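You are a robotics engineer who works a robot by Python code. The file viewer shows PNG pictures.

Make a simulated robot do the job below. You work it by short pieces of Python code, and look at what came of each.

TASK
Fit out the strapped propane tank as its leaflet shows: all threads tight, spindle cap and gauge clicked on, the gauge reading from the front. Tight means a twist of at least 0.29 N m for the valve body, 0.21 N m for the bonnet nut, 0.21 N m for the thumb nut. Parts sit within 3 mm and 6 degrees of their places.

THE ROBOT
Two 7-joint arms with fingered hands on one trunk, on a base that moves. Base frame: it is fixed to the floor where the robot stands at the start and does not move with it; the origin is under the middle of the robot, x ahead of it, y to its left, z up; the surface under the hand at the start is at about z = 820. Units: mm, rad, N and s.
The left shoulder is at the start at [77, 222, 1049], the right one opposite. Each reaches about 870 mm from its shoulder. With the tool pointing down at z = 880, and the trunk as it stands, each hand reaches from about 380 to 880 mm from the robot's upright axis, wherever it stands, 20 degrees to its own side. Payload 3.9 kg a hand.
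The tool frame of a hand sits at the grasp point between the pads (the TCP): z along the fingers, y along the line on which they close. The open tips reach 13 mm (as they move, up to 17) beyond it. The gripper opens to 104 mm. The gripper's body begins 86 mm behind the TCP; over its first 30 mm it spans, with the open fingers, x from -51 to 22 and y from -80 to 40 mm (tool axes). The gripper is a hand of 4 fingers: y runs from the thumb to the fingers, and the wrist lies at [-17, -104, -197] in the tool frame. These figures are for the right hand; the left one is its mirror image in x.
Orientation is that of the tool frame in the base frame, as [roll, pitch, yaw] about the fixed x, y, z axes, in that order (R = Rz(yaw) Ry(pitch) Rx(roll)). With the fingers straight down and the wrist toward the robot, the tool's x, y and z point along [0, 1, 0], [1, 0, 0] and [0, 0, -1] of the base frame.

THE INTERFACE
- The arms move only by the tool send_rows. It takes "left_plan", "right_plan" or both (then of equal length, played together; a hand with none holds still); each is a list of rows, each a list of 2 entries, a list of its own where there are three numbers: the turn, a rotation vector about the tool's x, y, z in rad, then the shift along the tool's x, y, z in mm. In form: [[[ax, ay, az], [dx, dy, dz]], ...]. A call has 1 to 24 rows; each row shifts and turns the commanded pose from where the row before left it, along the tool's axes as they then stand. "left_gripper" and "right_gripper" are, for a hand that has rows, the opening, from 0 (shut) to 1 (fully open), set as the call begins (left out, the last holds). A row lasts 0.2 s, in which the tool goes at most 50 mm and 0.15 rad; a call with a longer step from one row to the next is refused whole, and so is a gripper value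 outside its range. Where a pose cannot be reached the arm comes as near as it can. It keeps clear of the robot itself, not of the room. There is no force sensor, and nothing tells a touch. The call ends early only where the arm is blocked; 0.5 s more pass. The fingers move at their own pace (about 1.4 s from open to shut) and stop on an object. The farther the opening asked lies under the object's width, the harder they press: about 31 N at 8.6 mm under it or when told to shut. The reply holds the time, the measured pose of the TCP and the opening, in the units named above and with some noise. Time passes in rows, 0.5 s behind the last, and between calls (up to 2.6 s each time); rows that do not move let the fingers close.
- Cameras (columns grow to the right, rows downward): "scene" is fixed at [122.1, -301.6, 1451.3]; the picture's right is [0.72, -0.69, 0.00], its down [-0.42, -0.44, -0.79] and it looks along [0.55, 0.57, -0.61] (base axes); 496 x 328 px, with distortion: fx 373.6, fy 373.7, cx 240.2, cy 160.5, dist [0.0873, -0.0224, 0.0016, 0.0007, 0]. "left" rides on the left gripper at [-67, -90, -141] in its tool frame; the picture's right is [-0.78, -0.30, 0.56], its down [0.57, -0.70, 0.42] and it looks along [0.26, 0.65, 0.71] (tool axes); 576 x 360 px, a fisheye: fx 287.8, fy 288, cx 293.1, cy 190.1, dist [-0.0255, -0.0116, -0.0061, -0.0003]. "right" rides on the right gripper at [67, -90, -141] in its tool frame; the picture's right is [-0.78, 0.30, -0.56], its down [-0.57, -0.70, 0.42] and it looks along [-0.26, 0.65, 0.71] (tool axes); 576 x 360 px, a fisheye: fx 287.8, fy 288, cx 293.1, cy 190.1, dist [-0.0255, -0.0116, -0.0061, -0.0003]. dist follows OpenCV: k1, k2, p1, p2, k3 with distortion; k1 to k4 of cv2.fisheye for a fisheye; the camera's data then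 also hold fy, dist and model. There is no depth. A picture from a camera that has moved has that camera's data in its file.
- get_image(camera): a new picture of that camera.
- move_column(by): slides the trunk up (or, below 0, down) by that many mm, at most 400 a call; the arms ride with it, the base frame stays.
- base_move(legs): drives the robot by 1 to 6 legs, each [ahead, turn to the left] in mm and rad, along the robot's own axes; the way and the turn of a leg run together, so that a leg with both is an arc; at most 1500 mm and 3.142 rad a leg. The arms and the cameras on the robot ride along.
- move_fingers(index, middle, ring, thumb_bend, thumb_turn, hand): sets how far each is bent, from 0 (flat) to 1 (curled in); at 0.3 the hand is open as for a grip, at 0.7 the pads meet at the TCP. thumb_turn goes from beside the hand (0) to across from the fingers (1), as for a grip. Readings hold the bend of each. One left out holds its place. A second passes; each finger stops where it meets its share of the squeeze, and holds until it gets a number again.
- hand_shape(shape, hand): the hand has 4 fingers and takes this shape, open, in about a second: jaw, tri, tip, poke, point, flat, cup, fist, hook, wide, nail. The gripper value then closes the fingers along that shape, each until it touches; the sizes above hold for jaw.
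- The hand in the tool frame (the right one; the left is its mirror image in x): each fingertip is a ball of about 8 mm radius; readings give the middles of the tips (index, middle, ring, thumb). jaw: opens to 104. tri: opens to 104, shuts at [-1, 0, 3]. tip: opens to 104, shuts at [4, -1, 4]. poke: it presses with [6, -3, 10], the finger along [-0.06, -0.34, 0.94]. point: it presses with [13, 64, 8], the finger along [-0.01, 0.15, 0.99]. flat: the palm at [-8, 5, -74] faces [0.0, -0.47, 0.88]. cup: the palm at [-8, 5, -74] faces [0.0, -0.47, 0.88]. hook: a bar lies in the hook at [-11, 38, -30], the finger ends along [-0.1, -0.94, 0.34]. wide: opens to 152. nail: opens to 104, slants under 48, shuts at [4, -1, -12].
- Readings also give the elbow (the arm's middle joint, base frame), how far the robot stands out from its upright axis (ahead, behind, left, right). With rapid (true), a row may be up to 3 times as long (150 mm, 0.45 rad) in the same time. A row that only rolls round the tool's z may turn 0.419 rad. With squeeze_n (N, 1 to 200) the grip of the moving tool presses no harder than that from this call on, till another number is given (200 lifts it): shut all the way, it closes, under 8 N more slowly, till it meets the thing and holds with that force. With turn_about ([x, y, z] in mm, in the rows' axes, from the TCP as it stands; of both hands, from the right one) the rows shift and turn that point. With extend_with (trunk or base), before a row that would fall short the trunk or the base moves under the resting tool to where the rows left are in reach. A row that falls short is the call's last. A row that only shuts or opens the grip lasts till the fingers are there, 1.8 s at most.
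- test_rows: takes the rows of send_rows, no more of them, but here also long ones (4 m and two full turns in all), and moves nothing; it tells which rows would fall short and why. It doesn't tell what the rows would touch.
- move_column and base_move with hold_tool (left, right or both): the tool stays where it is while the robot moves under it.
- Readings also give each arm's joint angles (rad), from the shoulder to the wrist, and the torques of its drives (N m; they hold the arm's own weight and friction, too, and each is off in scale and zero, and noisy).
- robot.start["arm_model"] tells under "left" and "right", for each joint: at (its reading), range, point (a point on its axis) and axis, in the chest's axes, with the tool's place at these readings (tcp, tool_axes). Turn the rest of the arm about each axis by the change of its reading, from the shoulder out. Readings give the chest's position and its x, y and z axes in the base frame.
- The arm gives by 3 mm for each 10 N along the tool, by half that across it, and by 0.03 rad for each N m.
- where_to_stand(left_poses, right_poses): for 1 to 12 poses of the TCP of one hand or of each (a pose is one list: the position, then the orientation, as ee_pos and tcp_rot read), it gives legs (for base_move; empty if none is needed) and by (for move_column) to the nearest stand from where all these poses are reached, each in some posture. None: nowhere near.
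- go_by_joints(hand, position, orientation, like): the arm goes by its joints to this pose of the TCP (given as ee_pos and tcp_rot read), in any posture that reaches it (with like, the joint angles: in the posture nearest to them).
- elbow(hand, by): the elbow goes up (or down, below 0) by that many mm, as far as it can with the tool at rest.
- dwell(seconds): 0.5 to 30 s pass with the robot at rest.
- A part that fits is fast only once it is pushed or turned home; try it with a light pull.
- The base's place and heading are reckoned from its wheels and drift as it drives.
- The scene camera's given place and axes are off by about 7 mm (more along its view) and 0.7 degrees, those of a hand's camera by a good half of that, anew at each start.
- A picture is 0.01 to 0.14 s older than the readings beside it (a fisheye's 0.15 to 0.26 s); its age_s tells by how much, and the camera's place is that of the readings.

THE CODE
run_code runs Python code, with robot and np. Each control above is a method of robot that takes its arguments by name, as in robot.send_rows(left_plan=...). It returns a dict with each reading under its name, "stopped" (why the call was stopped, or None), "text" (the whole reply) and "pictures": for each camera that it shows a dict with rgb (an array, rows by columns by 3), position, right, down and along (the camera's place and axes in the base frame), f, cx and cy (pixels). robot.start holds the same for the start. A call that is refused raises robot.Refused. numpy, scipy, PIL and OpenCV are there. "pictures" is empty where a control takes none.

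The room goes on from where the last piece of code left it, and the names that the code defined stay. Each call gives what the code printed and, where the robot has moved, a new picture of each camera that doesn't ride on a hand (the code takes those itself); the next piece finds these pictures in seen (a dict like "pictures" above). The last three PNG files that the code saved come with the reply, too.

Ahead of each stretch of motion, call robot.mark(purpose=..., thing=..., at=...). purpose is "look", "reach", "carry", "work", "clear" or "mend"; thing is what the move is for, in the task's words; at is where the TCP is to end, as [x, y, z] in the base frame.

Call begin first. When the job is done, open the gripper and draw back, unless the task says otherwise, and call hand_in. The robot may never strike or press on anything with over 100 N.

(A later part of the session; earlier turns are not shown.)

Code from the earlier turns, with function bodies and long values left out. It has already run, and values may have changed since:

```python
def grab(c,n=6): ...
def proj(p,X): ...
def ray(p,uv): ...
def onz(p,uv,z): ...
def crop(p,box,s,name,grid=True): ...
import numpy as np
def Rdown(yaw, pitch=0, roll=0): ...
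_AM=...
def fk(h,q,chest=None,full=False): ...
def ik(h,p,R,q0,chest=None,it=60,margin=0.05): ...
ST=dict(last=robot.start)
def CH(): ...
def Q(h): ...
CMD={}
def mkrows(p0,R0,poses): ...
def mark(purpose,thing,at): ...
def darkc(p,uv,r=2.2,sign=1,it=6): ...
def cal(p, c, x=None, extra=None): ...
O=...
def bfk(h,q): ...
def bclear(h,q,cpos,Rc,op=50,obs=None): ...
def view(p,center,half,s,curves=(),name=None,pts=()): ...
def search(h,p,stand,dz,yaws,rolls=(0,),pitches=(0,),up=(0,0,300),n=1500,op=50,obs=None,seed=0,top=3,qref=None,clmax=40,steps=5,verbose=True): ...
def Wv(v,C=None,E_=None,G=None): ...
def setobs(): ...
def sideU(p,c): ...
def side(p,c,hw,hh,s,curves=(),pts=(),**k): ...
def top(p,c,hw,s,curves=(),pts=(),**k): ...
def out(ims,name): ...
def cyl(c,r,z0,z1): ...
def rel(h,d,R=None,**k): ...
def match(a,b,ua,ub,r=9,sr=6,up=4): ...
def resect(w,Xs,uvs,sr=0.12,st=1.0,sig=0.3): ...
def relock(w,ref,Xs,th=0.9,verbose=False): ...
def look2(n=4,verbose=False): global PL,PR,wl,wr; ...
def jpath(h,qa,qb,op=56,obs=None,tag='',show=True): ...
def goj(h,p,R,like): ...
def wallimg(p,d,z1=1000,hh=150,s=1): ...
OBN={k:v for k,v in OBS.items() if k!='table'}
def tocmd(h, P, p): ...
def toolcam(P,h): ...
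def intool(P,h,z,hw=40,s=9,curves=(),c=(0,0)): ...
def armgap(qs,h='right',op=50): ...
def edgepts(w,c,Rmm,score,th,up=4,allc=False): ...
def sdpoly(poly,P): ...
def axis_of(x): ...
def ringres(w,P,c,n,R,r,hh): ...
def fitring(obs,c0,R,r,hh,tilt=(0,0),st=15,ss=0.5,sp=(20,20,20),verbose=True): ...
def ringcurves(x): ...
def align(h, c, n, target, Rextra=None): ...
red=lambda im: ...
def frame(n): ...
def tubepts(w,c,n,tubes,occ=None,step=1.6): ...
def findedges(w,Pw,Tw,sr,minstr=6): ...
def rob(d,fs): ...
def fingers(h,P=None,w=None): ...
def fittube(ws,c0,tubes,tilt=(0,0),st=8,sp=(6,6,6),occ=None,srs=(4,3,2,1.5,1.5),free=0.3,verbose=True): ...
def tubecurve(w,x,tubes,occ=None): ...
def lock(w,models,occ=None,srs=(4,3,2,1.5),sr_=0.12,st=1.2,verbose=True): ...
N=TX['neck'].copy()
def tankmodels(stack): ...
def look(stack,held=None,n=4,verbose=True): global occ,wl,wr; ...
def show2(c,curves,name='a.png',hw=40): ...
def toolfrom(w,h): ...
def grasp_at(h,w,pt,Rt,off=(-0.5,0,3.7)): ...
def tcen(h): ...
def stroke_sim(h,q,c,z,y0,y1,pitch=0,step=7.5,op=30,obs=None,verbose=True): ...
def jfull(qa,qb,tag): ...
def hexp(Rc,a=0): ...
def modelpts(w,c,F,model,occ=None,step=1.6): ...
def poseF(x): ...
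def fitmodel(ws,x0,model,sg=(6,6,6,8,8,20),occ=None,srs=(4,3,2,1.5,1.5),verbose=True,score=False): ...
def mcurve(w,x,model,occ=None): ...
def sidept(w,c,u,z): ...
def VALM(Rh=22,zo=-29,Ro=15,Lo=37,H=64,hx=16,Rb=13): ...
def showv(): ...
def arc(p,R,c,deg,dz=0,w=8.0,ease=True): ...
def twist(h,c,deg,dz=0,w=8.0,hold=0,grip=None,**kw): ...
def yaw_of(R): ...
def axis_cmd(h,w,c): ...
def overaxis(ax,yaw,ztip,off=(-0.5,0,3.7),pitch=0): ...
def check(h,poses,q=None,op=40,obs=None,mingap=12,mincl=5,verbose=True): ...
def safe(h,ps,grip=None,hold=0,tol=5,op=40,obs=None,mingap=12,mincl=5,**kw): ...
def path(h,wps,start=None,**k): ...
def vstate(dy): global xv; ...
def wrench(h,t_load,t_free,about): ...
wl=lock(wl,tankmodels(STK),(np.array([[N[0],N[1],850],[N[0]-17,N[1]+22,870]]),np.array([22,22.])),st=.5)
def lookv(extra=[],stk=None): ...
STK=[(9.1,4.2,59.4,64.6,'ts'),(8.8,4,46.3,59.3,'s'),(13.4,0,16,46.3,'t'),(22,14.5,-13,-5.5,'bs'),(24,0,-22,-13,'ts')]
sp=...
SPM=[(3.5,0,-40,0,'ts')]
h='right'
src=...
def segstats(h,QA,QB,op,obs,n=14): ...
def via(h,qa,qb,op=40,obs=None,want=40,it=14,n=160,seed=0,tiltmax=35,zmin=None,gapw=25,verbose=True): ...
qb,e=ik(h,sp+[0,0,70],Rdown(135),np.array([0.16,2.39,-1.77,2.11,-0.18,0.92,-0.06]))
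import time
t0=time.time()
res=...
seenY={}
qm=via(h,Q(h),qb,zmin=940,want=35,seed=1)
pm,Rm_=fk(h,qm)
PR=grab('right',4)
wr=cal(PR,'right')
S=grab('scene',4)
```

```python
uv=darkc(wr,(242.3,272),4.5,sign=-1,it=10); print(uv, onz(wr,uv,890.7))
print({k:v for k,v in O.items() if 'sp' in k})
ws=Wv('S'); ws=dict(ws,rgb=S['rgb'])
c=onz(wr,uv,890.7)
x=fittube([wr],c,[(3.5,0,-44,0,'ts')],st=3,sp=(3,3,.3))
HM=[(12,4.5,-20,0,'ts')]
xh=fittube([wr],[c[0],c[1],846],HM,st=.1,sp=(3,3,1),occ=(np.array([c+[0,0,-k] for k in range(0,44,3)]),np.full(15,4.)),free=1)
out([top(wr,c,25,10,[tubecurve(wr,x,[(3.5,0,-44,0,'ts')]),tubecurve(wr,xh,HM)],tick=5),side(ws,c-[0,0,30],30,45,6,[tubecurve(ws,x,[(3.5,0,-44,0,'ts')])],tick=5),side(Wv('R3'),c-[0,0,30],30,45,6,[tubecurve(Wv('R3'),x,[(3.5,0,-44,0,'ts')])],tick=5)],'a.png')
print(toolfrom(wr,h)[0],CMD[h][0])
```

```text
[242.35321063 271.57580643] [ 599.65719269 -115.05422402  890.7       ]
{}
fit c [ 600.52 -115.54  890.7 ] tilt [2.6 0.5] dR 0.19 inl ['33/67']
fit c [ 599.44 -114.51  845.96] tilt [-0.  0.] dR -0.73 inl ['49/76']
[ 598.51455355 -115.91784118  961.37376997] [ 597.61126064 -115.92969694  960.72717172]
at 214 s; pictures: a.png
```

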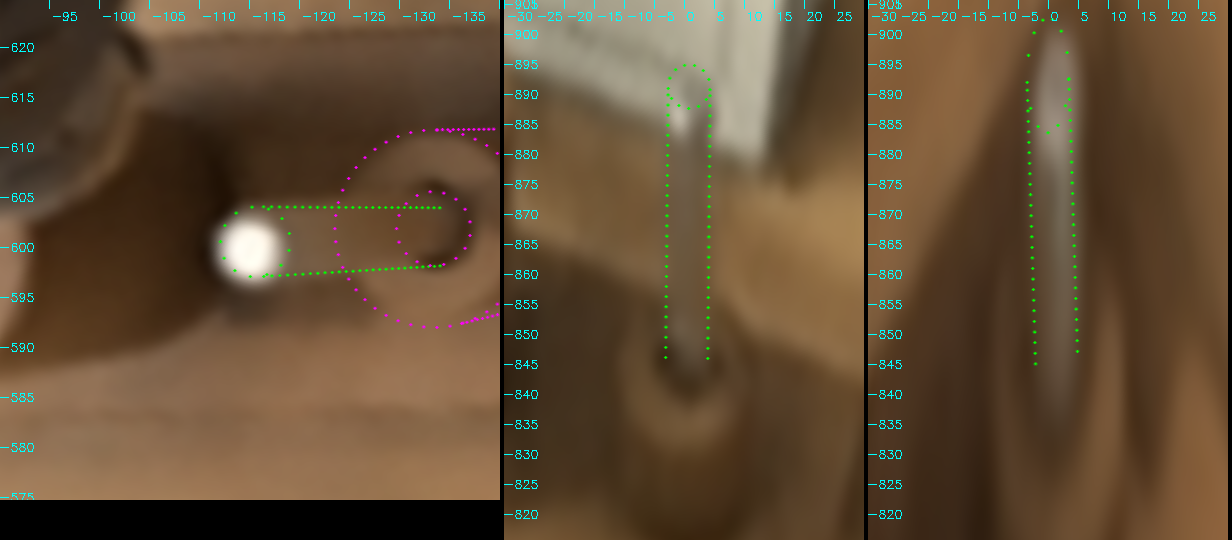

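```python
sp=np.array([599.6,-114.9,890.7])
Rt=Rdown(135); pg=grasp_at(h,wr,sp+[0,0,-8],Rt,off=(-2,1.2,3.7)); print(pg)
safe(h,path(h,[(pg+[0,0,25],Rt),(pg,Rt,15)],v=30),grip=0.2,hold=1)
PR=grab('right',4); wr=cal(PR,'right')
t,R_=toolfrom(wr,h); print(t,tcen(h),ST['last']['right_fingertips'])
occ=fingers(h,PR)
out([top(wr,sp,25,10,[tubecurve(wr,sp,[(3.5,0,-44,0,'ts')],occ),tubecurve(wr,xh,HM)],tick=5),view(wr,sp,60,5)],'a.png')
```

```text
[ 598.13102167 -117.17459746  885.75340175]
right t 215.3 pos [ 598.3 -117.   887. ] err [0.2 0.2 1.2] rot err [-0.3  0.1  0.1] w 20.3 q [ 0.18  2.07 -1.82  1.94 -0.11  0.76 -0.09]
[ 598.51526367 -117.60644874  885.46323617] (array([-0.6,  0.6]), 19.7, array([4. , 3.4, 4. ])) [[8.1, 18.3, 4.0], [-10.9, 17.4, 3.4], [-29.8, -7.3, -54.6], [0.1, -19.1, 4.0]]
at 215 s; pictures: scene, a.png
```

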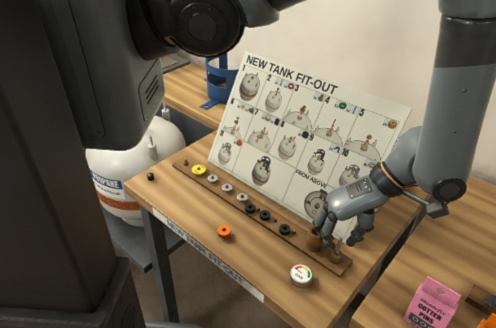

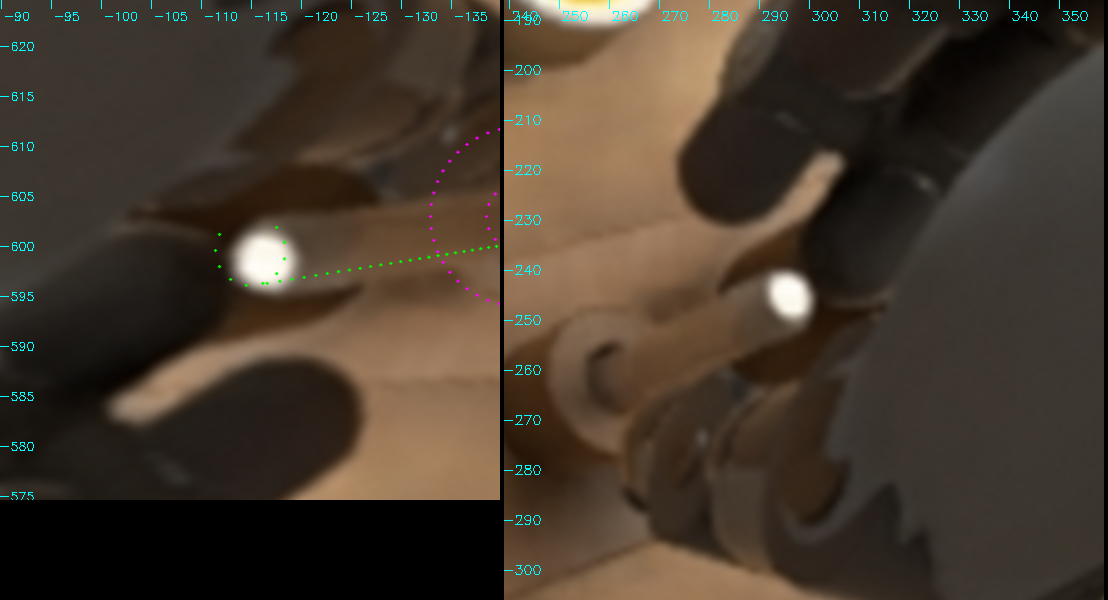

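```python
rel(h,[0,0,-2],grip=0,squeeze_n=7,hold=6)
PR=grab('right',4); wr=cal(PR,'right'); print(tcen(h),ST['last']['right_fingertips'])
out([top(wr,sp,25,10,[],tick=5),view(wr,sp,60,5)],'a.png')
```

```text
right t 217.2 pos [ 598.3 -116.7  882.9] err [ 0.2  0.5 -0.9] rot err [-0.3  0.1  0.1] w 0.0 q [ 0.18  2.07 -1.82  1.94 -0.11  0.76 -0.09]
(array([-3.3,  2.7]), 10.1, array([4.3, 3.7, 3.2])) [[6.8, 3.1, 4.3], [-11.0, 9.3, 3.7], [-29.8, -6.9, -59.7], [0.2, -6.8, 3.2]]
at 217 s; pictures: scene, a.png
```

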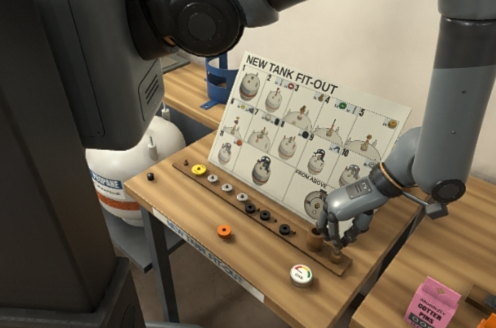

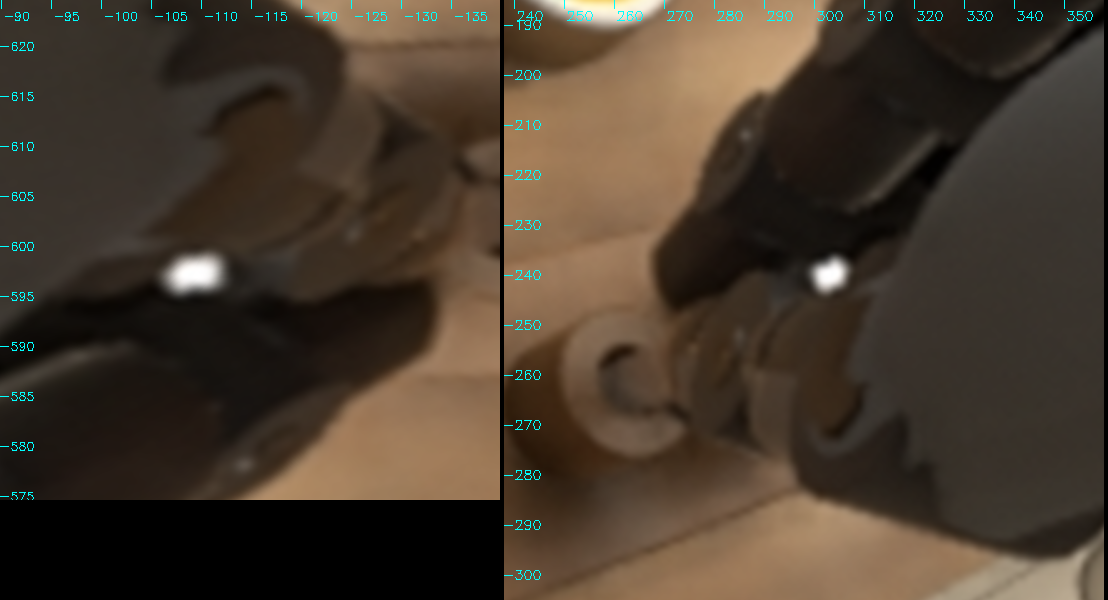

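```python
mark('carry','spindle',[N[0],N[1],935])
p0=CMD[h][0]
safe(h,path(h,[(p0+[0,1.5,25],None,10),(p0+[0,2,60],None,25)]),hold=1)
PR=grab('right',4); wr=cal(PR,'right'); S=grab('scene',6); ws=dict(Wv('S'),rgb=S['rgb']); print(tcen(h),ST['last']['right_fingertips'])
t,R_=toolfrom(wr,h); c=t+R_@[-3.3,2.7,3.7]
out([view(wr,c-[0,0,25],50,6,[np.array([c-[0,0,k] for k in range(-8,56,4)])]),side(ws,c-[0,0,25],40,50,6,[np.array([c-[0,0,k] for k in range(-8,56,4)])],tick=5)],'a.png')
```

```text
right t 218.6 pos [ 597.9 -115.6  944.5] err [-0.2 -0.4  0.7] rot err [-0.3 -0.   0.1] w 0.0 q [ 0.17  2.27 -1.78  2.06 -0.16  0.85 -0.06]
(array([-3.3,  2.7]), 10.1, array([4.3, 3.7, 3.2])) [[6.8, 3.1, 4.3], [-11.0, 9.3, 3.7], [-29.6, -6.5, -61.6], [0.2, -6.8, 3.2]]
at 219 s; pictures: scene, a.png
```

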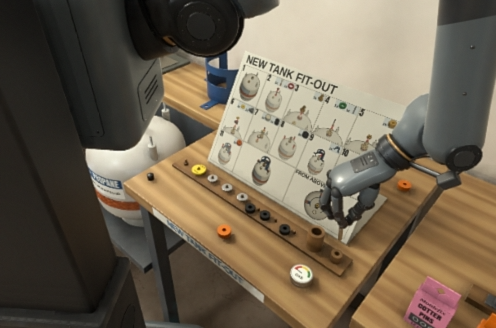

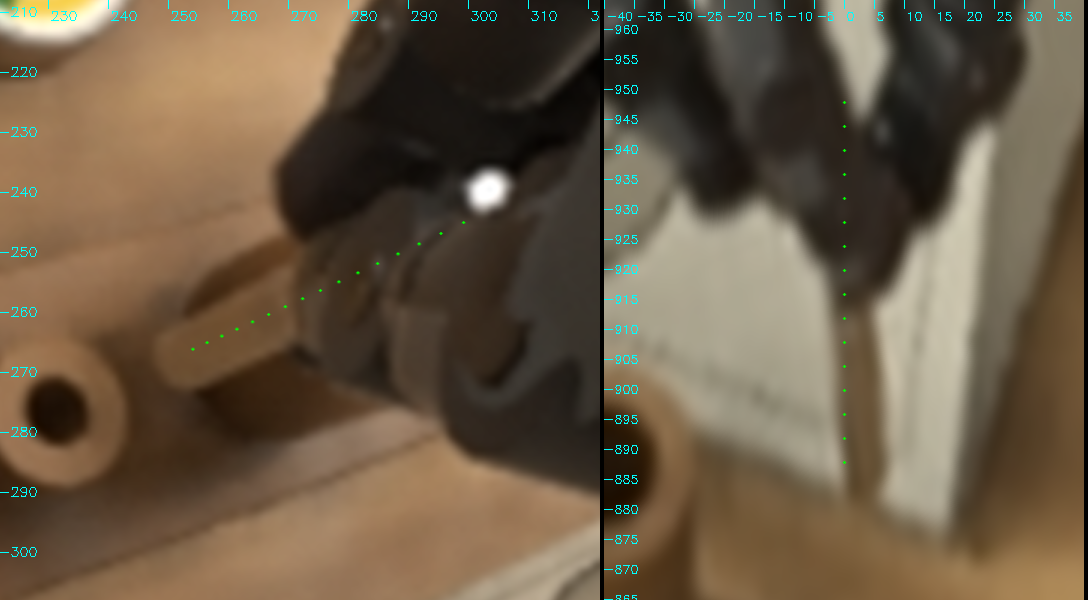

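```python
best=None
for yawE in (135,145):
  for xm,zm,ym in [(560,985,135),(540,975,135),(580,990,135),(540,975,150),(560,960,150),(520,960,150)]:
    pe,Re=overaxis(N,yawE,972,off=(-3.3,2.7,3.7))
    ps=path(h,[(np.array([xm,0,zm]),Rdown(ym)),(np.array([xm,400,zm]),Rdown(ym)),(pe+[0,0,8],Re),(pe,Re,12)],v=45,rad=2)
    print(yawE,xm,zm,ym,len(ps),end=' '); check(h,ps,op=20)
```

```text
135 560 985 135 19 BAD e 0.001 lim 0.03(j4) cl 77@13 gap 58 dq 0.40 q4min 1.15 q6min 0.56 [ 1.31  0.5  -1.53  1.15 -1.    0.82  2.03] 
135 540 975 135 19 BAD e 0.001 lim 0.03(j4) cl 79@6 gap 58 dq 0.51 q4min 1.19 q6min 0.35 [ 1.46  0.5  -1.78  1.19 -0.69  0.7   1.91] 
135 580 990 135 19 BAD e 0.001 lim 0.03(j4) cl 44@15 gap 58 dq 0.36 q4min 1.11 q6min 0.56 [ 1.06  0.41 -1.1   1.11 -1.46  1.05  2.12] 
135 540 975 150 19 BAD e 0.001 lim 0.03(j4) cl 51@14 gap 58 dq 0.31 q4min 1.11 q6min 0.64 [ 1.11  0.43 -1.19  1.11 -1.37  1.    2.11] 
135 560 960 150 19 OK  e 0.001 lim 0.10(j4) cl 30@14 gap 58 dq 0.33 q4min 1.11 q6min 0.63 [ 1.02  0.38 -1.01  1.11 -1.55  1.1   2.12] 
135 520 960 150 19 BAD e 0.001 lim 0.03(j4) cl 56@6 gap 58 dq 0.37 q4min 1.13 q6min 0.57 [ 1.22  0.47 -1.37  1.13 -1.18  0.9   2.08] 
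145 560 985 135 19 BAD e 0.001 lim 0.03(j4) cl 75@13 gap 57 dq 0.40 q4min 1.04 q6min 0.56 [ 1.31  0.44 -1.52  1.04 -0.94  0.95  1.82] 
145 540 975 135 19 BAD e 0.001 lim 0.03(j4) cl 79@6 gap 57 dq 0.51 q4min 1.08 q6min 0.35 [ 1.44  0.45 -1.75  1.08 -0.66  0.85  1.72] 
145 580 990 135 19 BAD e 0.001 lim 0.03(j4) cl 42@15 gap 57 dq 0.36 q4min 1.00 q6min 0.56 [ 1.09  0.35 -1.1   1.   -1.39  1.16  1.9 ] 
145 540 975 150 19 BAD e 0.001 lim 0.03(j4) cl 49@14 gap 57 dq 0.31 q4min 1.00 q6min 0.64 [ 1.14  0.38 -1.19  1.   -1.29  1.11  1.89] 
145 560 960 150 19 OK  e 0.001 lim 0.10(j4) cl 29@14 gap 57 dq 0.33 q4min 0.99 q6min 0.63 [ 1.05  0.33 -1.01  0.99 -1.48  1.2   1.91] 
145 520 960 150 19 BAD e 0.001 lim 0.03(j4) cl 56@6 gap 57 dq 0.37 q4min 1.02 q6min 0.57 [ 1.22  0.41 -1.36  1.02 -1.11  1.03  1.86]
at 219 s; pictures: none, as the robot has not moved
```

```python
pe,Re=overaxis(N,135,972,off=(-3.3,2.7,3.7))
wps=[(np.array([562,-20,948]),Rdown(145)),(np.array([555,180,950]),Rdown(150)),(np.array([555,420,985]),Rdown(145)),(pe+[0,0,8],Re),(pe,Re,12)]
ps=path(h,wps,v=42,rad=2); ok,_=check(h,ps,op=20); print(len(ps))
print(robot.test_rows(right_plan=mkrows(*CMD[h],ps))['text'][:600])
```

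```text
OK  e 0.001 lim 0.12(j4) cl 38@15 gap 58 dq 0.32 q4min 1.11 q6min 0.59 [ 1.03  0.38 -1.03  1.11 -1.53  1.09  2.12] 
20
every row is in reach
right fingertips at the last pose, as now bent (base frame): [[595.0, 607.0, 972.0], [604.0, 624.0, 972.0], [628.0, 627.0, 1038.0], [607.0, 606.0, 973.0]]
at 219 s; pictures: scene
```

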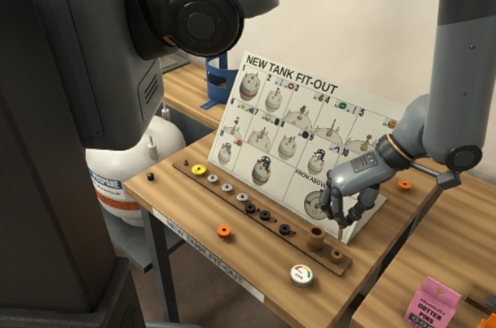

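```python
safe(h,ps,hold=1,op=20)
look2(); occ=fingers(h,PR); t,R_=toolfrom(wr,h); c=t+R_@[-3.3,2.7,3.7]
held=[(c-[0,0,k],6) for k in range(0,60,4)]
lookv(held)
show2([N[0],N[1],925],[(N,STK)],hw=50)
```

```text
right t 223.2 pos [603. 611. 976.] err [0.6 0.5 0.3] rot err [ 0.2 -0.   0.1] w 0.0 q [ 1.06  0.4  -1.08  1.1  -1.47  1.06  2.11]
lock [-0.02  0.02  0.02  0.27 -0.04  0.09] inl 388/658
lock [-0.07  0.    0.13 -0.69  0.78  1.14] inl 270/540
at 223 s; pictures: scene, a.png
```

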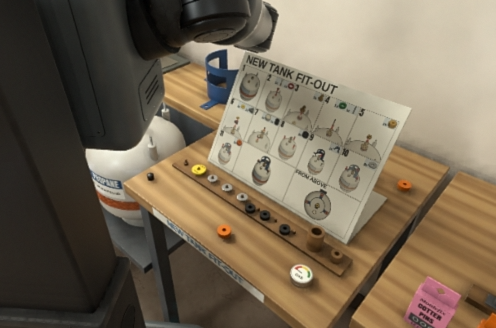

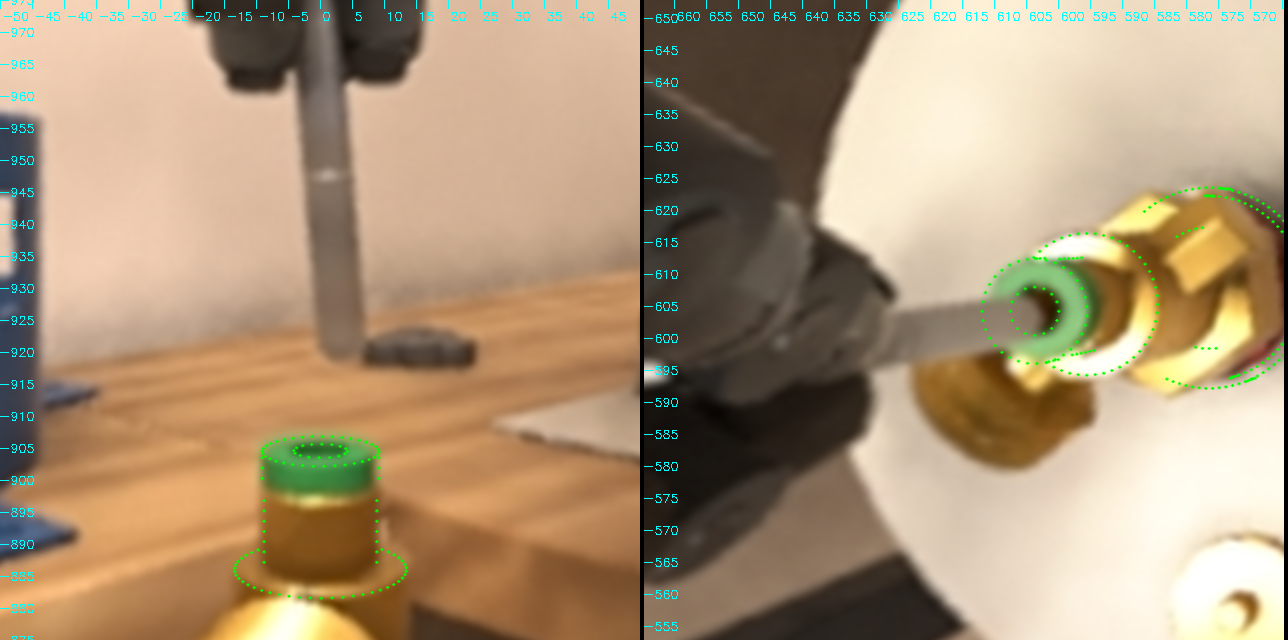

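```python
ROD=[(3.6,0,0,44,'bs')]
u=sideU(wl,N); print(u)
c0=np.array([N[0],N[1],919.])+u*3.5+[2,-2,0]
for d in (0,1):
    x=fittube([wl,wr],c0+[d*2,-d*2,0],ROD,tilt=(-u[:2]*4),st=6,sp=(4,4,2),occ=occ)
n=axis_of(x[3:5]); print('top',proj(wr,x[:3]+n*62), darkc(wr,(303,240),4.5,sign=-1,it=10), 'grip',c, x[:3]+n*(c[2]-x[2]))
show2([N[0],N[1],935],[(x,ROD),(x,[(3.5,0,44,62,'t')])],hw=45)
```

```text
[-0.66926734 -0.74302169  0.        ]
fit c [602.04 610.63 919.46] tilt [-0.8  7. ] dR 0.28 inl ['60/62', '33/43']
fit c [602.55 610.07 919.25] tilt [-1.1  7.5] dR 0.22 inl ['60/62', '17/47']
top [[305.83312785 239.29928954]] [304.14285675 239.74856156] grip [602.85220582 614.62433128 970.90934875] [601.58051979 616.77206645 970.46356669]
at 223 s; pictures: a.png
```

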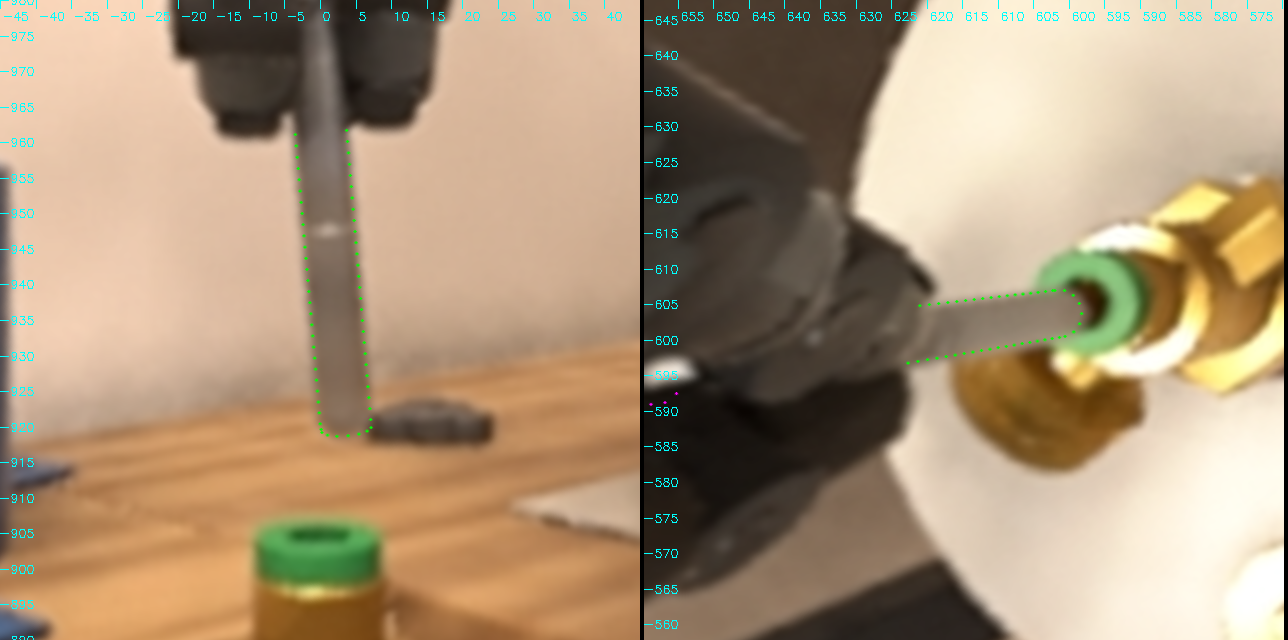

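```python
x=fittube([wl,wr],[602.04,610.63,919.46],ROD,tilt=(-0.8,7),st=6,sp=(4,4,2),occ=occ)
n=axis_of(x[3:5]); nl=np.cross(x[:3]-wl['position'],n); d=ray(wr,(304.14,239.75)); s_=((x[:3]-wr['position'])@nl)/(d@nl); T_=wr['position']+s_*d
print(T_,np.linalg.norm(T_-x[:3]),np.degrees(np.arctan((T_-x[:3])[:2]/(T_-x[:3])[2])))
print(side(wl,[N[0],N[1],970],20,20,10).shape)
out([side(wl,np.array([N[0],N[1],975]),25,25,12,[tubecurve(wl,x,[(3.5,0,30,60,'ts')])],tick=5),view(wr,T_,25,12,[tubecurve(wr,x,[(3.5,0,30,60,'ts')])])],'a.png')
```

```text
fit c [602.34 610.27 919.39] tilt [-1.8  8.1] dR 0.27 inl ['60/62', '31/43']
[601.16950548 618.14232387 979.09300676] 60.23083303795707 [-1.12014564  7.50789417]
(400, 400, 3)
at 223 s; pictures: a.png
```

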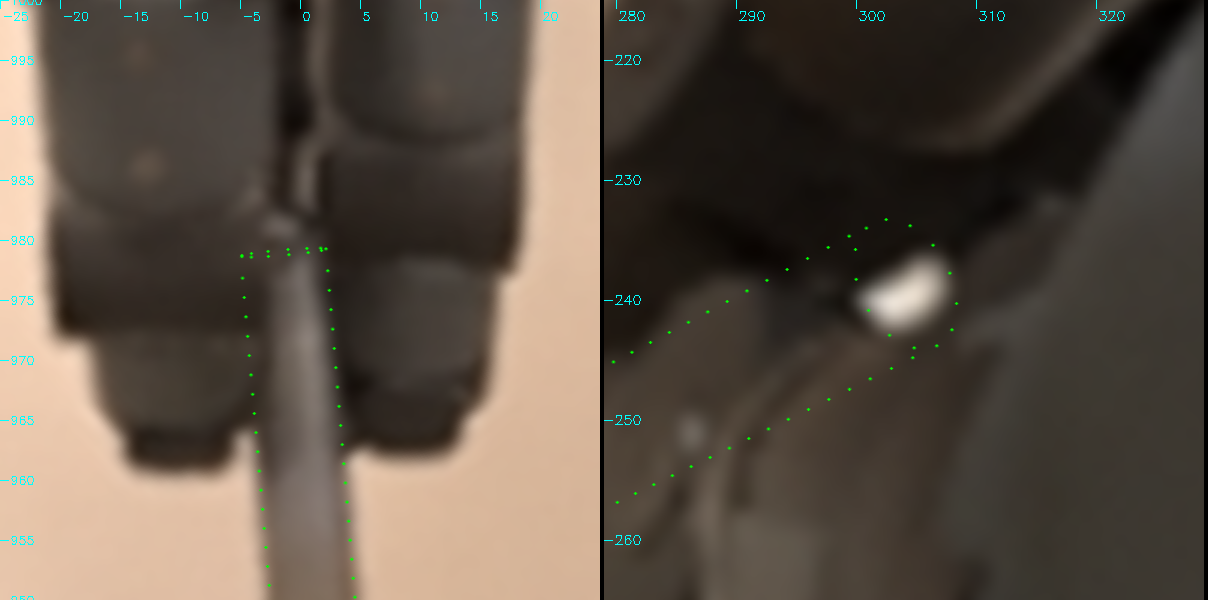

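```python
xb=np.array([602.2,610.45,919.4]); n=axis_of([-1.1,7.3])
pa,Ra=align(h,xb,n,[N[0],N[1],908.5])
ps=path(h,[(pa,Ra)],v=8,w=0.06); check(h,ps,op=20); safe(h,ps,hold=1,op=20)
held=[(np.array([N[0],N[1],908.5+k]),6) for k in range(0,60,4)]
lookv(held)
x=fittube([wl,wr],[N[0],N[1],908.5],ROD,st=3,sp=(2,2,2),occ=occ)
show2([N[0],N[1],920],[(x,ROD),(N,STK)],hw=35)
```

```text
OK  e 0.000 lim 0.82(j2) cl 30@2 gap 60 dq 0.04 q4min 1.14 q6min 0.95 [ 0.95  0.45 -1.05  1.19 -1.47  0.95  2.02] 
right t 224.3 pos [603.9 607.8 964.8] err [-0.1  0.1  0.5] rot err [-0.   0.2  0.2] w 0.0 q [ 0.96  0.45 -1.04  1.18 -1.46  0.96  2.01]
lock [-0.01  0.04  0.02  0.28  0.03  0.16] inl 368/634
lock [-0.12  0.    0.06 -2.17  0.79  1.8 ] inl 239/533
fit c [603.13 614.71 906.73] tilt [-0.6 -0.7] dR 0.28 inl ['59/62', '31/48']
at 224 s; pictures: scene, a.png
```

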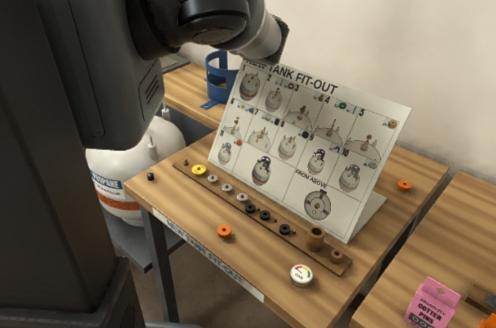

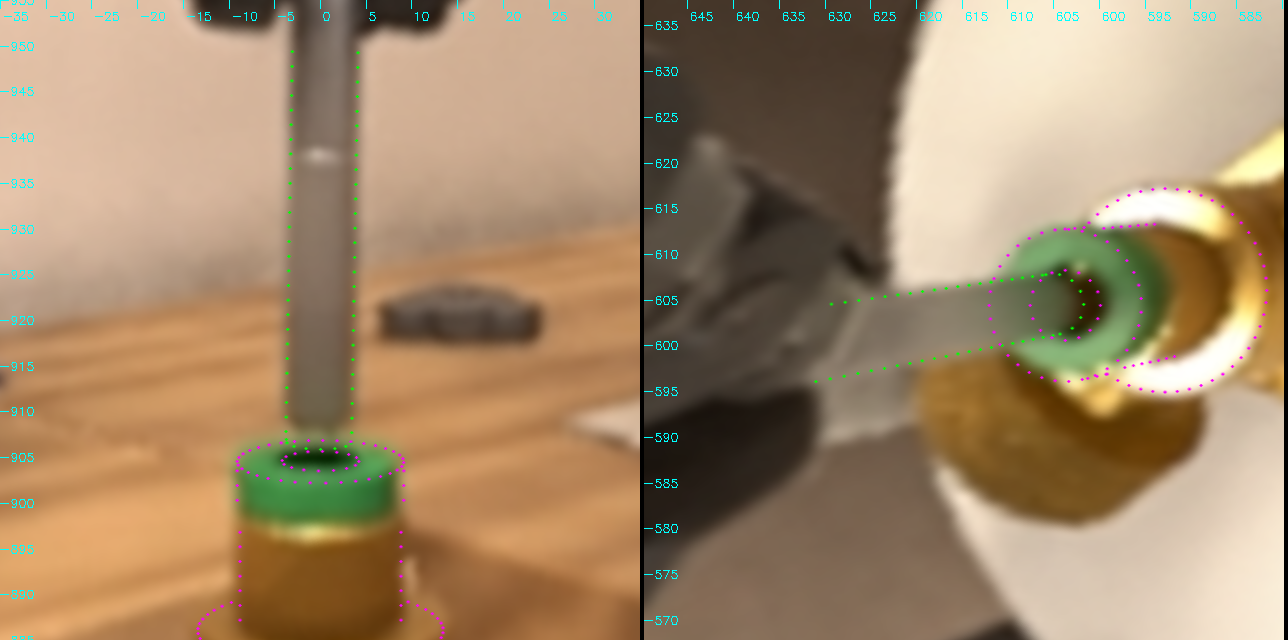

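```python
p0=CMD[h][0].copy(); tq0=np.array(ST['last']['right_joint_torques']) if 'right_joint_torques' in ST['last'] else None
print([k for k in ST['last'] if 'right' in k])
safe(h,path(h,[(p0+[-0.2,0,-6],None,3),(p0+[-0.2,0,-16],None,5)]),hold=1,op=20)
lookv(held)
show2([N[0],N[1],920],[(N,STK)],hw=35)
```

```text
['right_ee_pos', 'right_tcp_rot', 'right_gripper_width', 'right_shape', 'right_bend', 'right_fingertips', 'right_joint angles', 'right_joint torques', 'right_elbow', "right joints allow a turn about the tool's z of"]
right t 225.8 pos [604.  607.7 948.3] err [ 0.2  0.  -0. ] rot err [-0.2  0.2  0.2] w 0.0 q [ 0.94  0.43 -1.05  1.15 -1.46  0.94  1.98]
lock [-0.02  0.02  0.01  0.25  0.03  0.14] inl 372/634
lock [-0.04  0.09  0.15 -0.5   0.23  1.62] inl 254/533
at 226 s; pictures: scene, a.png
```

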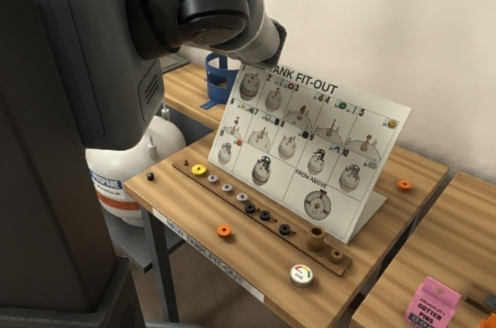

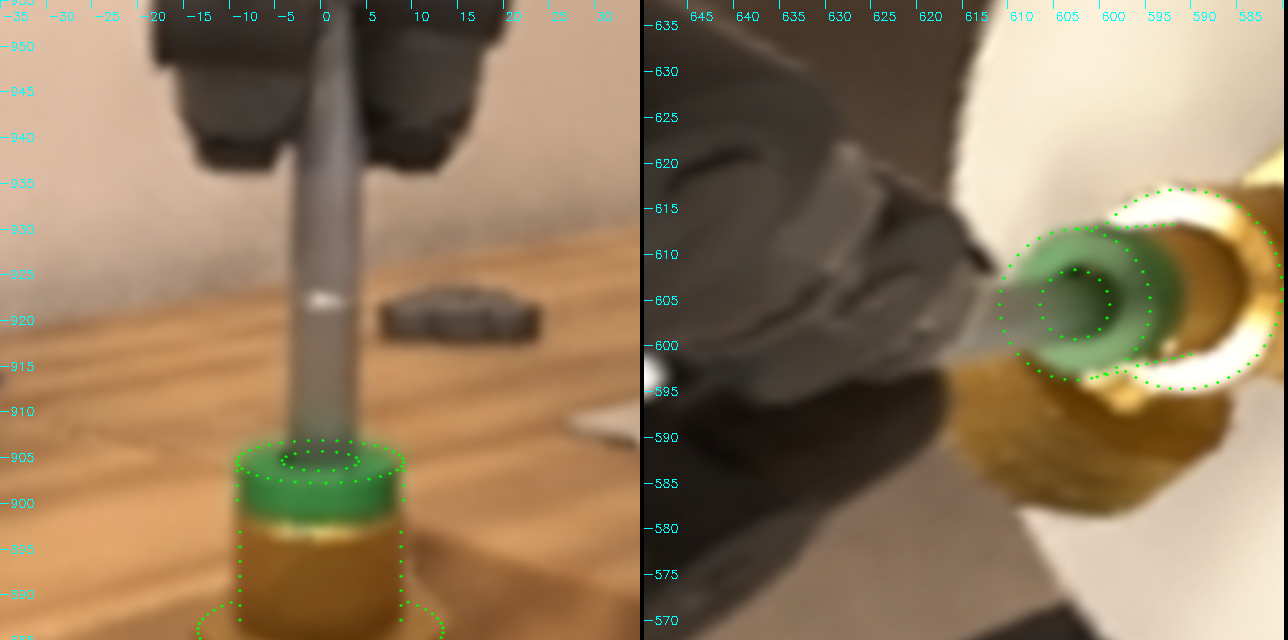

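```python
p0=CMD[h][0].copy()
safe(h,path(h,[(p0+[0.1,0.2,-11],None,4)]),hold=1,op=20)
lookv(held); print(tcen(h))
show2([N[0],N[1],920],[(N,STK)],hw=35)
```

```text
right t 226.9 pos [603.9 606.6 936.9] err [-0.  -1.3 -0.4] rot err [-0.2  0.2  0.2] w 0.0 q [ 0.92  0.42 -1.06  1.13 -1.46  0.93  1.96]
lock [-0.01  0.03  0.03  0.24 -0.    0.12] inl 349/635
lock [-0.06  0.09  0.14  0.16  0.58  0.74] inl 262/528
(array([-2.7,  3.7]), 10.1, array([3.6, 3.7, 1.9]))
at 227 s; pictures: scene, a.png
```

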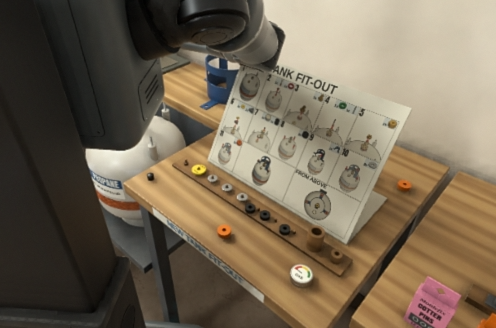

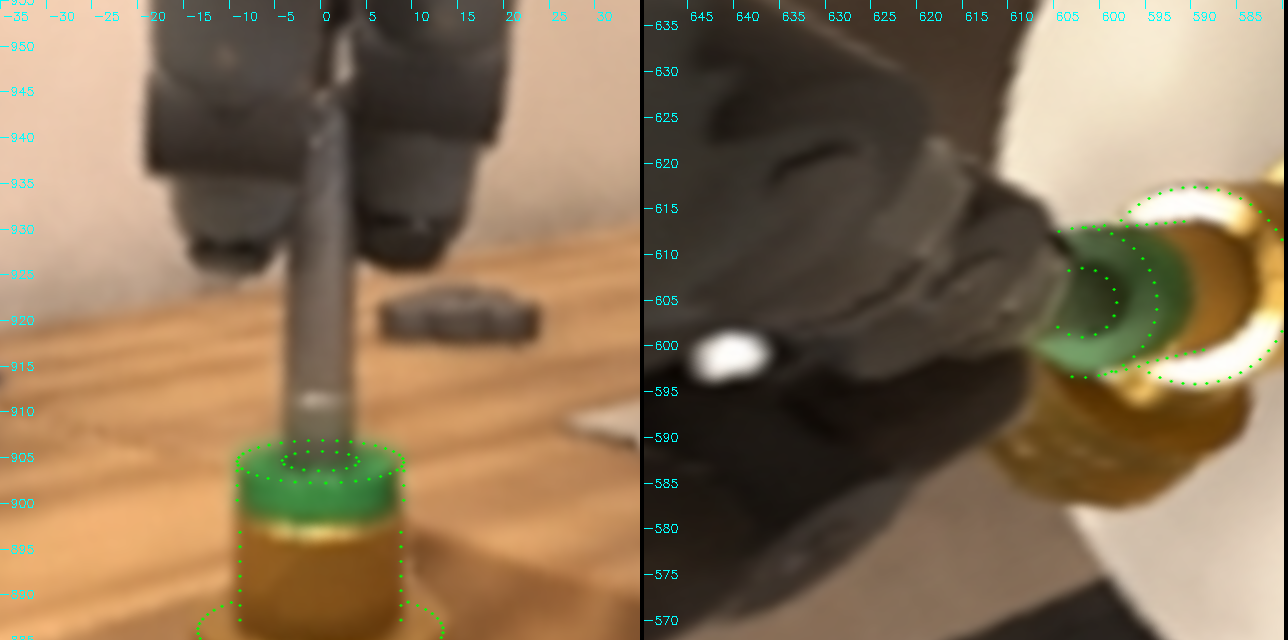

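```python
p0=CMD[h][0].copy()
safe(h,path(h,[(p0+[0,0,-4],None,2.5)]),hold=1,op=20)
lookv(held); print(tcen(h))
show2([N[0],N[1],920],[(N,STK)],hw=35)
```

```text
right t 227.6 pos [604.  607.  933.1] err [ 0.1 -0.9 -0.2] rot err [-0.1  0.1  0.2] w 0.0 q [ 0.92  0.41 -1.06  1.12 -1.46  0.93  1.95]
lock [-0.04  0.02  0.01  0.3   0.02  0.17] inl 364/635
lock [-0.04  0.05  0.15 -1.16  0.68  1.4 ] inl 241/526
(array([-2.7,  3.7]), 10.1, array([3.6, 3.7, 1.9]))
at 228 s; pictures: scene, a.png
```

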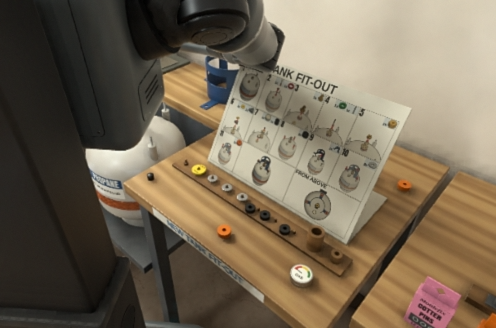

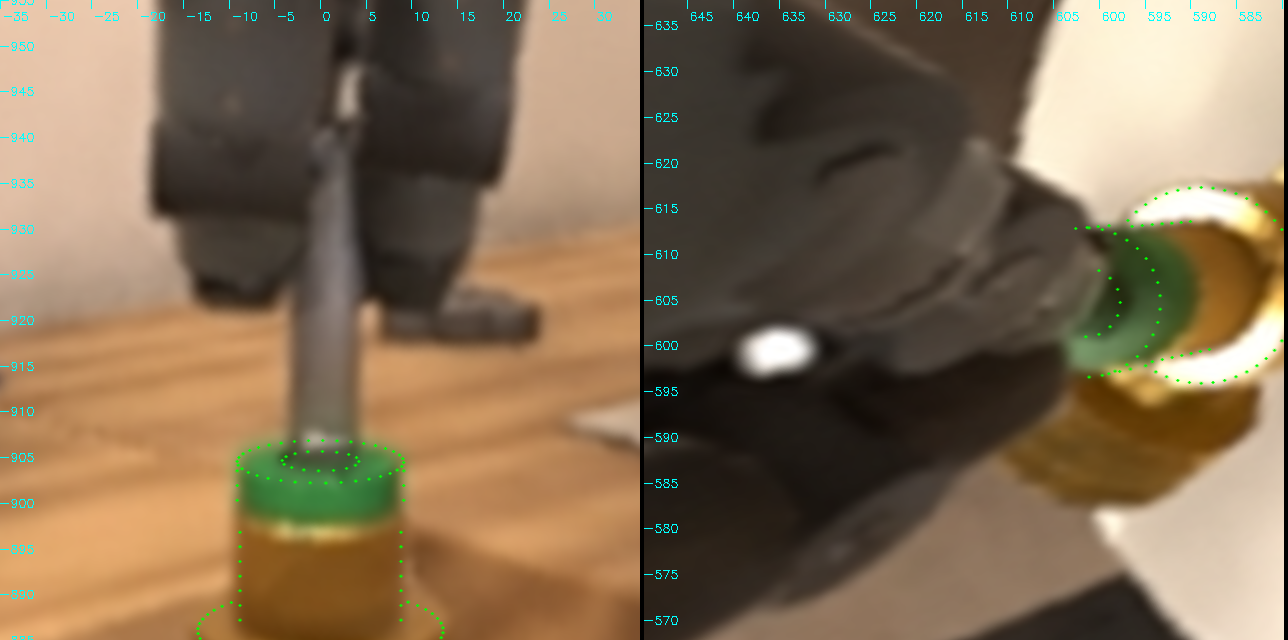

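```python
u0=darkc(wr,(304,240),4.5,sign=-1,it=10); p0=CMD[h][0].copy(); tq0=np.array(ST['last']['right_joint torques'])
safe(h,path(h,[(p0+[0.3,0.5,-6],None,2.5)]),hold=1,op=20)
lookv(held); print(tcen(h),u0,darkc(wr,(304,240),4.5,sign=-1,it=10),wrench(h,ST['last']['right_joint torques'],tq0,N))
show2([N[0],N[1],920],[(N,STK)],hw=35)
```

```text
right t 228.9 pos [603.8 609.2 929. ] err [-0.4  0.8  1.7] rot err [-0.   0.2  0.2] w 0.0 q [ 0.91  0.4  -1.06  1.1  -1.45  0.92  1.93]
lock [-0.02  0.03  0.02  0.24  0.05  0.15] inl 371/634
lock [-0.07 -0.    0.11 -2.22  1.72  1.75] inl 246/525
(array([-2.2,  5.1]), 9.9, array([3.6, 2.8, 2.2])) [303.78732623 239.16498948] [307.8946203  235.64209875] (array([-0.15, -0.21, -3.31,  0.04, -0.15, -0.05]), array([0.91, 1.77, 1.26, 0.43, 0.31, 0.22]))
at 229 s; pictures: scene, a.png
```

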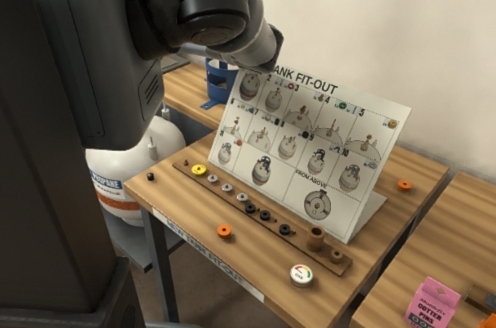

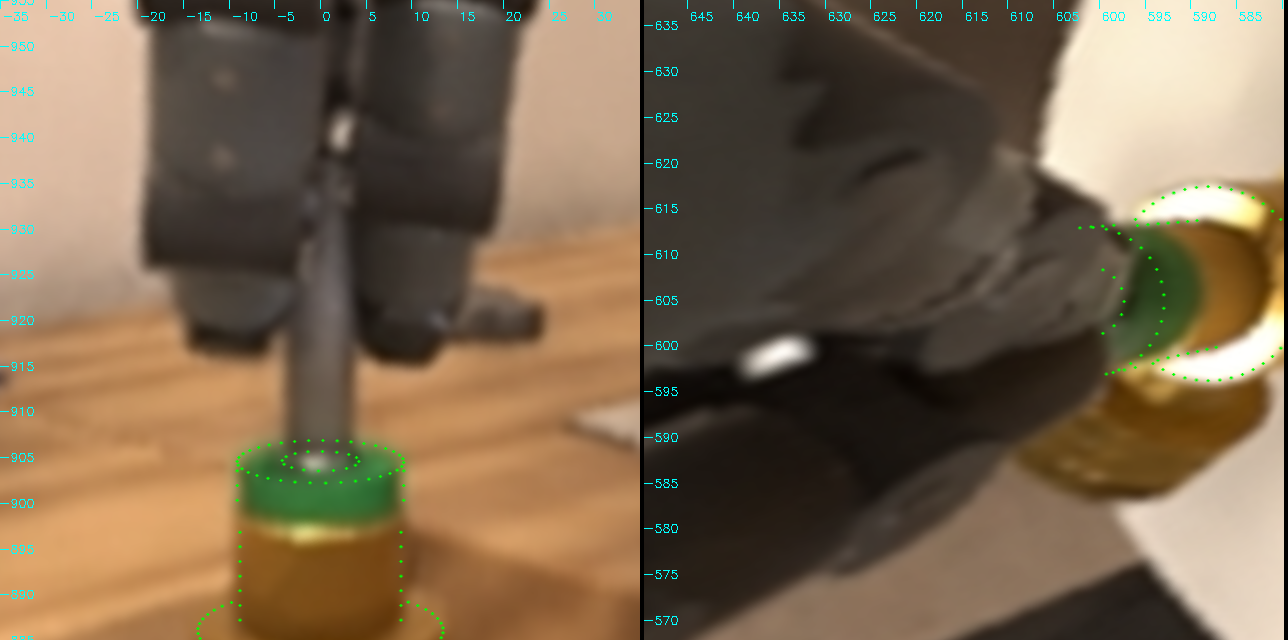

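```python
bn=np.array([882.2,120.1,836.4])
for rolls,pitches in (((0,),(0,)),((-10,0,10),(-10,0,10))):
    res=search(h,bn+[0,0,-2],None,0,list(range(30,181,15)),rolls=rolls,pitches=pitches,up=(0,0,280),n=5000,op=46,obs=OBN,top=8,qref=Q(h),steps=8)
    print()
```

```text
[120   0   0] cl 9 lim 0.69 q6 0.97 dq 0.10 er 0.000 low [ 0.82  1.35 -1.83  1.11 -0.19  0.97  0.78] up [ 1.27  1.88 -1.71  1.49 -0.54  1.31  1.27]
   [120   0   0] cl 9 lim 0.69 q6 0.97 dq 0.10 er 0.000 low [ 0.83  1.35 -1.84  1.11 -0.18  0.97  0.78] up [ 1.28  1.88 -1.72  1.49 -0.54  1.31  1.27]
   [120   0   0] cl 9 lim 0.69 q6 0.97 dq 0.10 er 0.000 low [ 0.82  1.35 -1.82  1.11 -0.19  0.97  0.79] up [ 1.26  1.88 -1.7   1.49 -0.54  1.31  1.27]
   [120   0   0] cl 9 lim 0.69 q6 0.97 dq 0.10 er 0.000 low [ 0.84  1.35 -1.85  1.11 -0.18  0.97  0.78] up [ 1.29  1.88 -1.73  1.49 -0.54  1.31  1.27]
   [120   0   0] cl 9 lim 0.69 q6 0.96 dq 0.10 er 0.000 low [ 0.84  1.35 -1.85  1.11 -0.17  0.96  0.78] up [ 1.3   1.88 -1.74  1.49 -0.54  1.31  1.27]
   [120   0   0] cl 9 lim 0.69 q6 0.96 dq 0.10 er 0.000 low [ 0.85  1.35 -1.87  1.11 -0.16  0.96  0.77] up [ 1.31  1.88 -1.75  1.49 -0.54  1.31  1.27]
   [120   0   0] cl 9 lim 0.68 q6 0.96 dq 0.10 er 0.000 low [ 0.85  1.35 -1.88  1.11 -0.16  0.96  0.77] up [ 1.32  1.88 -1.77  1.49 -0.54  1.31  1.27]
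   [120   0   0] cl 9 lim 0.66 q6 0.96 dq 0.10 er 0.000 low [ 0.87  1.35 -1.9   1.12 -0.14  0.96  0.76] up [ 1.35  1.88 -1.79  1.49 -0.54  1.31  1.27]

   [105   0  10] cl 15 lim 0.44 q6 0.97 dq 0.10 er 0.000 low [ 0.96  1.3  -2.09  1.07  0.05  0.98  0.97] up [ 1.56  1.85 -2.04  1.45 -0.48  1.29  1.53]
   [105 -10  10] cl 15 lim 0.69 q6 0.92 dq 0.10 er 0.000 low [ 0.77  1.34 -1.66  1.09 -0.49  0.92  1.33] up [ 1.17  1.83 -1.53  1.47 -0.72  1.32  1.73]
   [ 90 -10  10] cl 16 lim 0.43 q6 0.70 dq 0.09 er 0.000 low [ 1.    1.39 -2.06  1.25 -0.12  0.7   1.33] up [ 1.62  1.91 -2.02  1.54 -0.71  1.17  1.92]
   [105 -10  10] cl 15 lim 0.70 q6 0.90 dq 0.10 er 0.000 low [ 0.85  1.34 -1.79  1.1  -0.41  0.9   1.29] up [ 1.31  1.83 -1.68  1.47 -0.71  1.31  1.72]
   [105 -10  10] cl 15 lim 0.70 q6 0.89 dq 0.10 er 0.000 low [ 0.88  1.34 -1.84  1.11 -0.37  0.89  1.28] up [ 1.37  1.83 -1.74  1.47 -0.71  1.31  1.71]
   [105 -10  10] cl 15 lim 0.69 q6 0.88 dq 0.09 er 0.000 low [ 0.89  1.34 -1.86  1.11 -0.36  0.88  1.27] up [ 1.38  1.83 -1.76  1.47 -0.71  1.31  1.71]
   [105 -10  10] cl 15 lim 0.68 q6 0.88 dq 0.09 er 0.000 low [ 0.9   1.34 -1.87  1.11 -0.35  0.88  1.27] up [ 1.39  1.83 -1.77  1.47 -0.71  1.3   1.71]
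   [105 -10  10] cl 15 lim 0.48 q6 0.86 dq 0.09 er 0.000 low [ 1.    1.33 -2.04  1.14 -0.23  0.86  1.21] up [ 1.59  1.83 -1.99  1.47 -0.69  1.29  1.7 ]
at 229 s; pictures: none, as the robot has not moved
```

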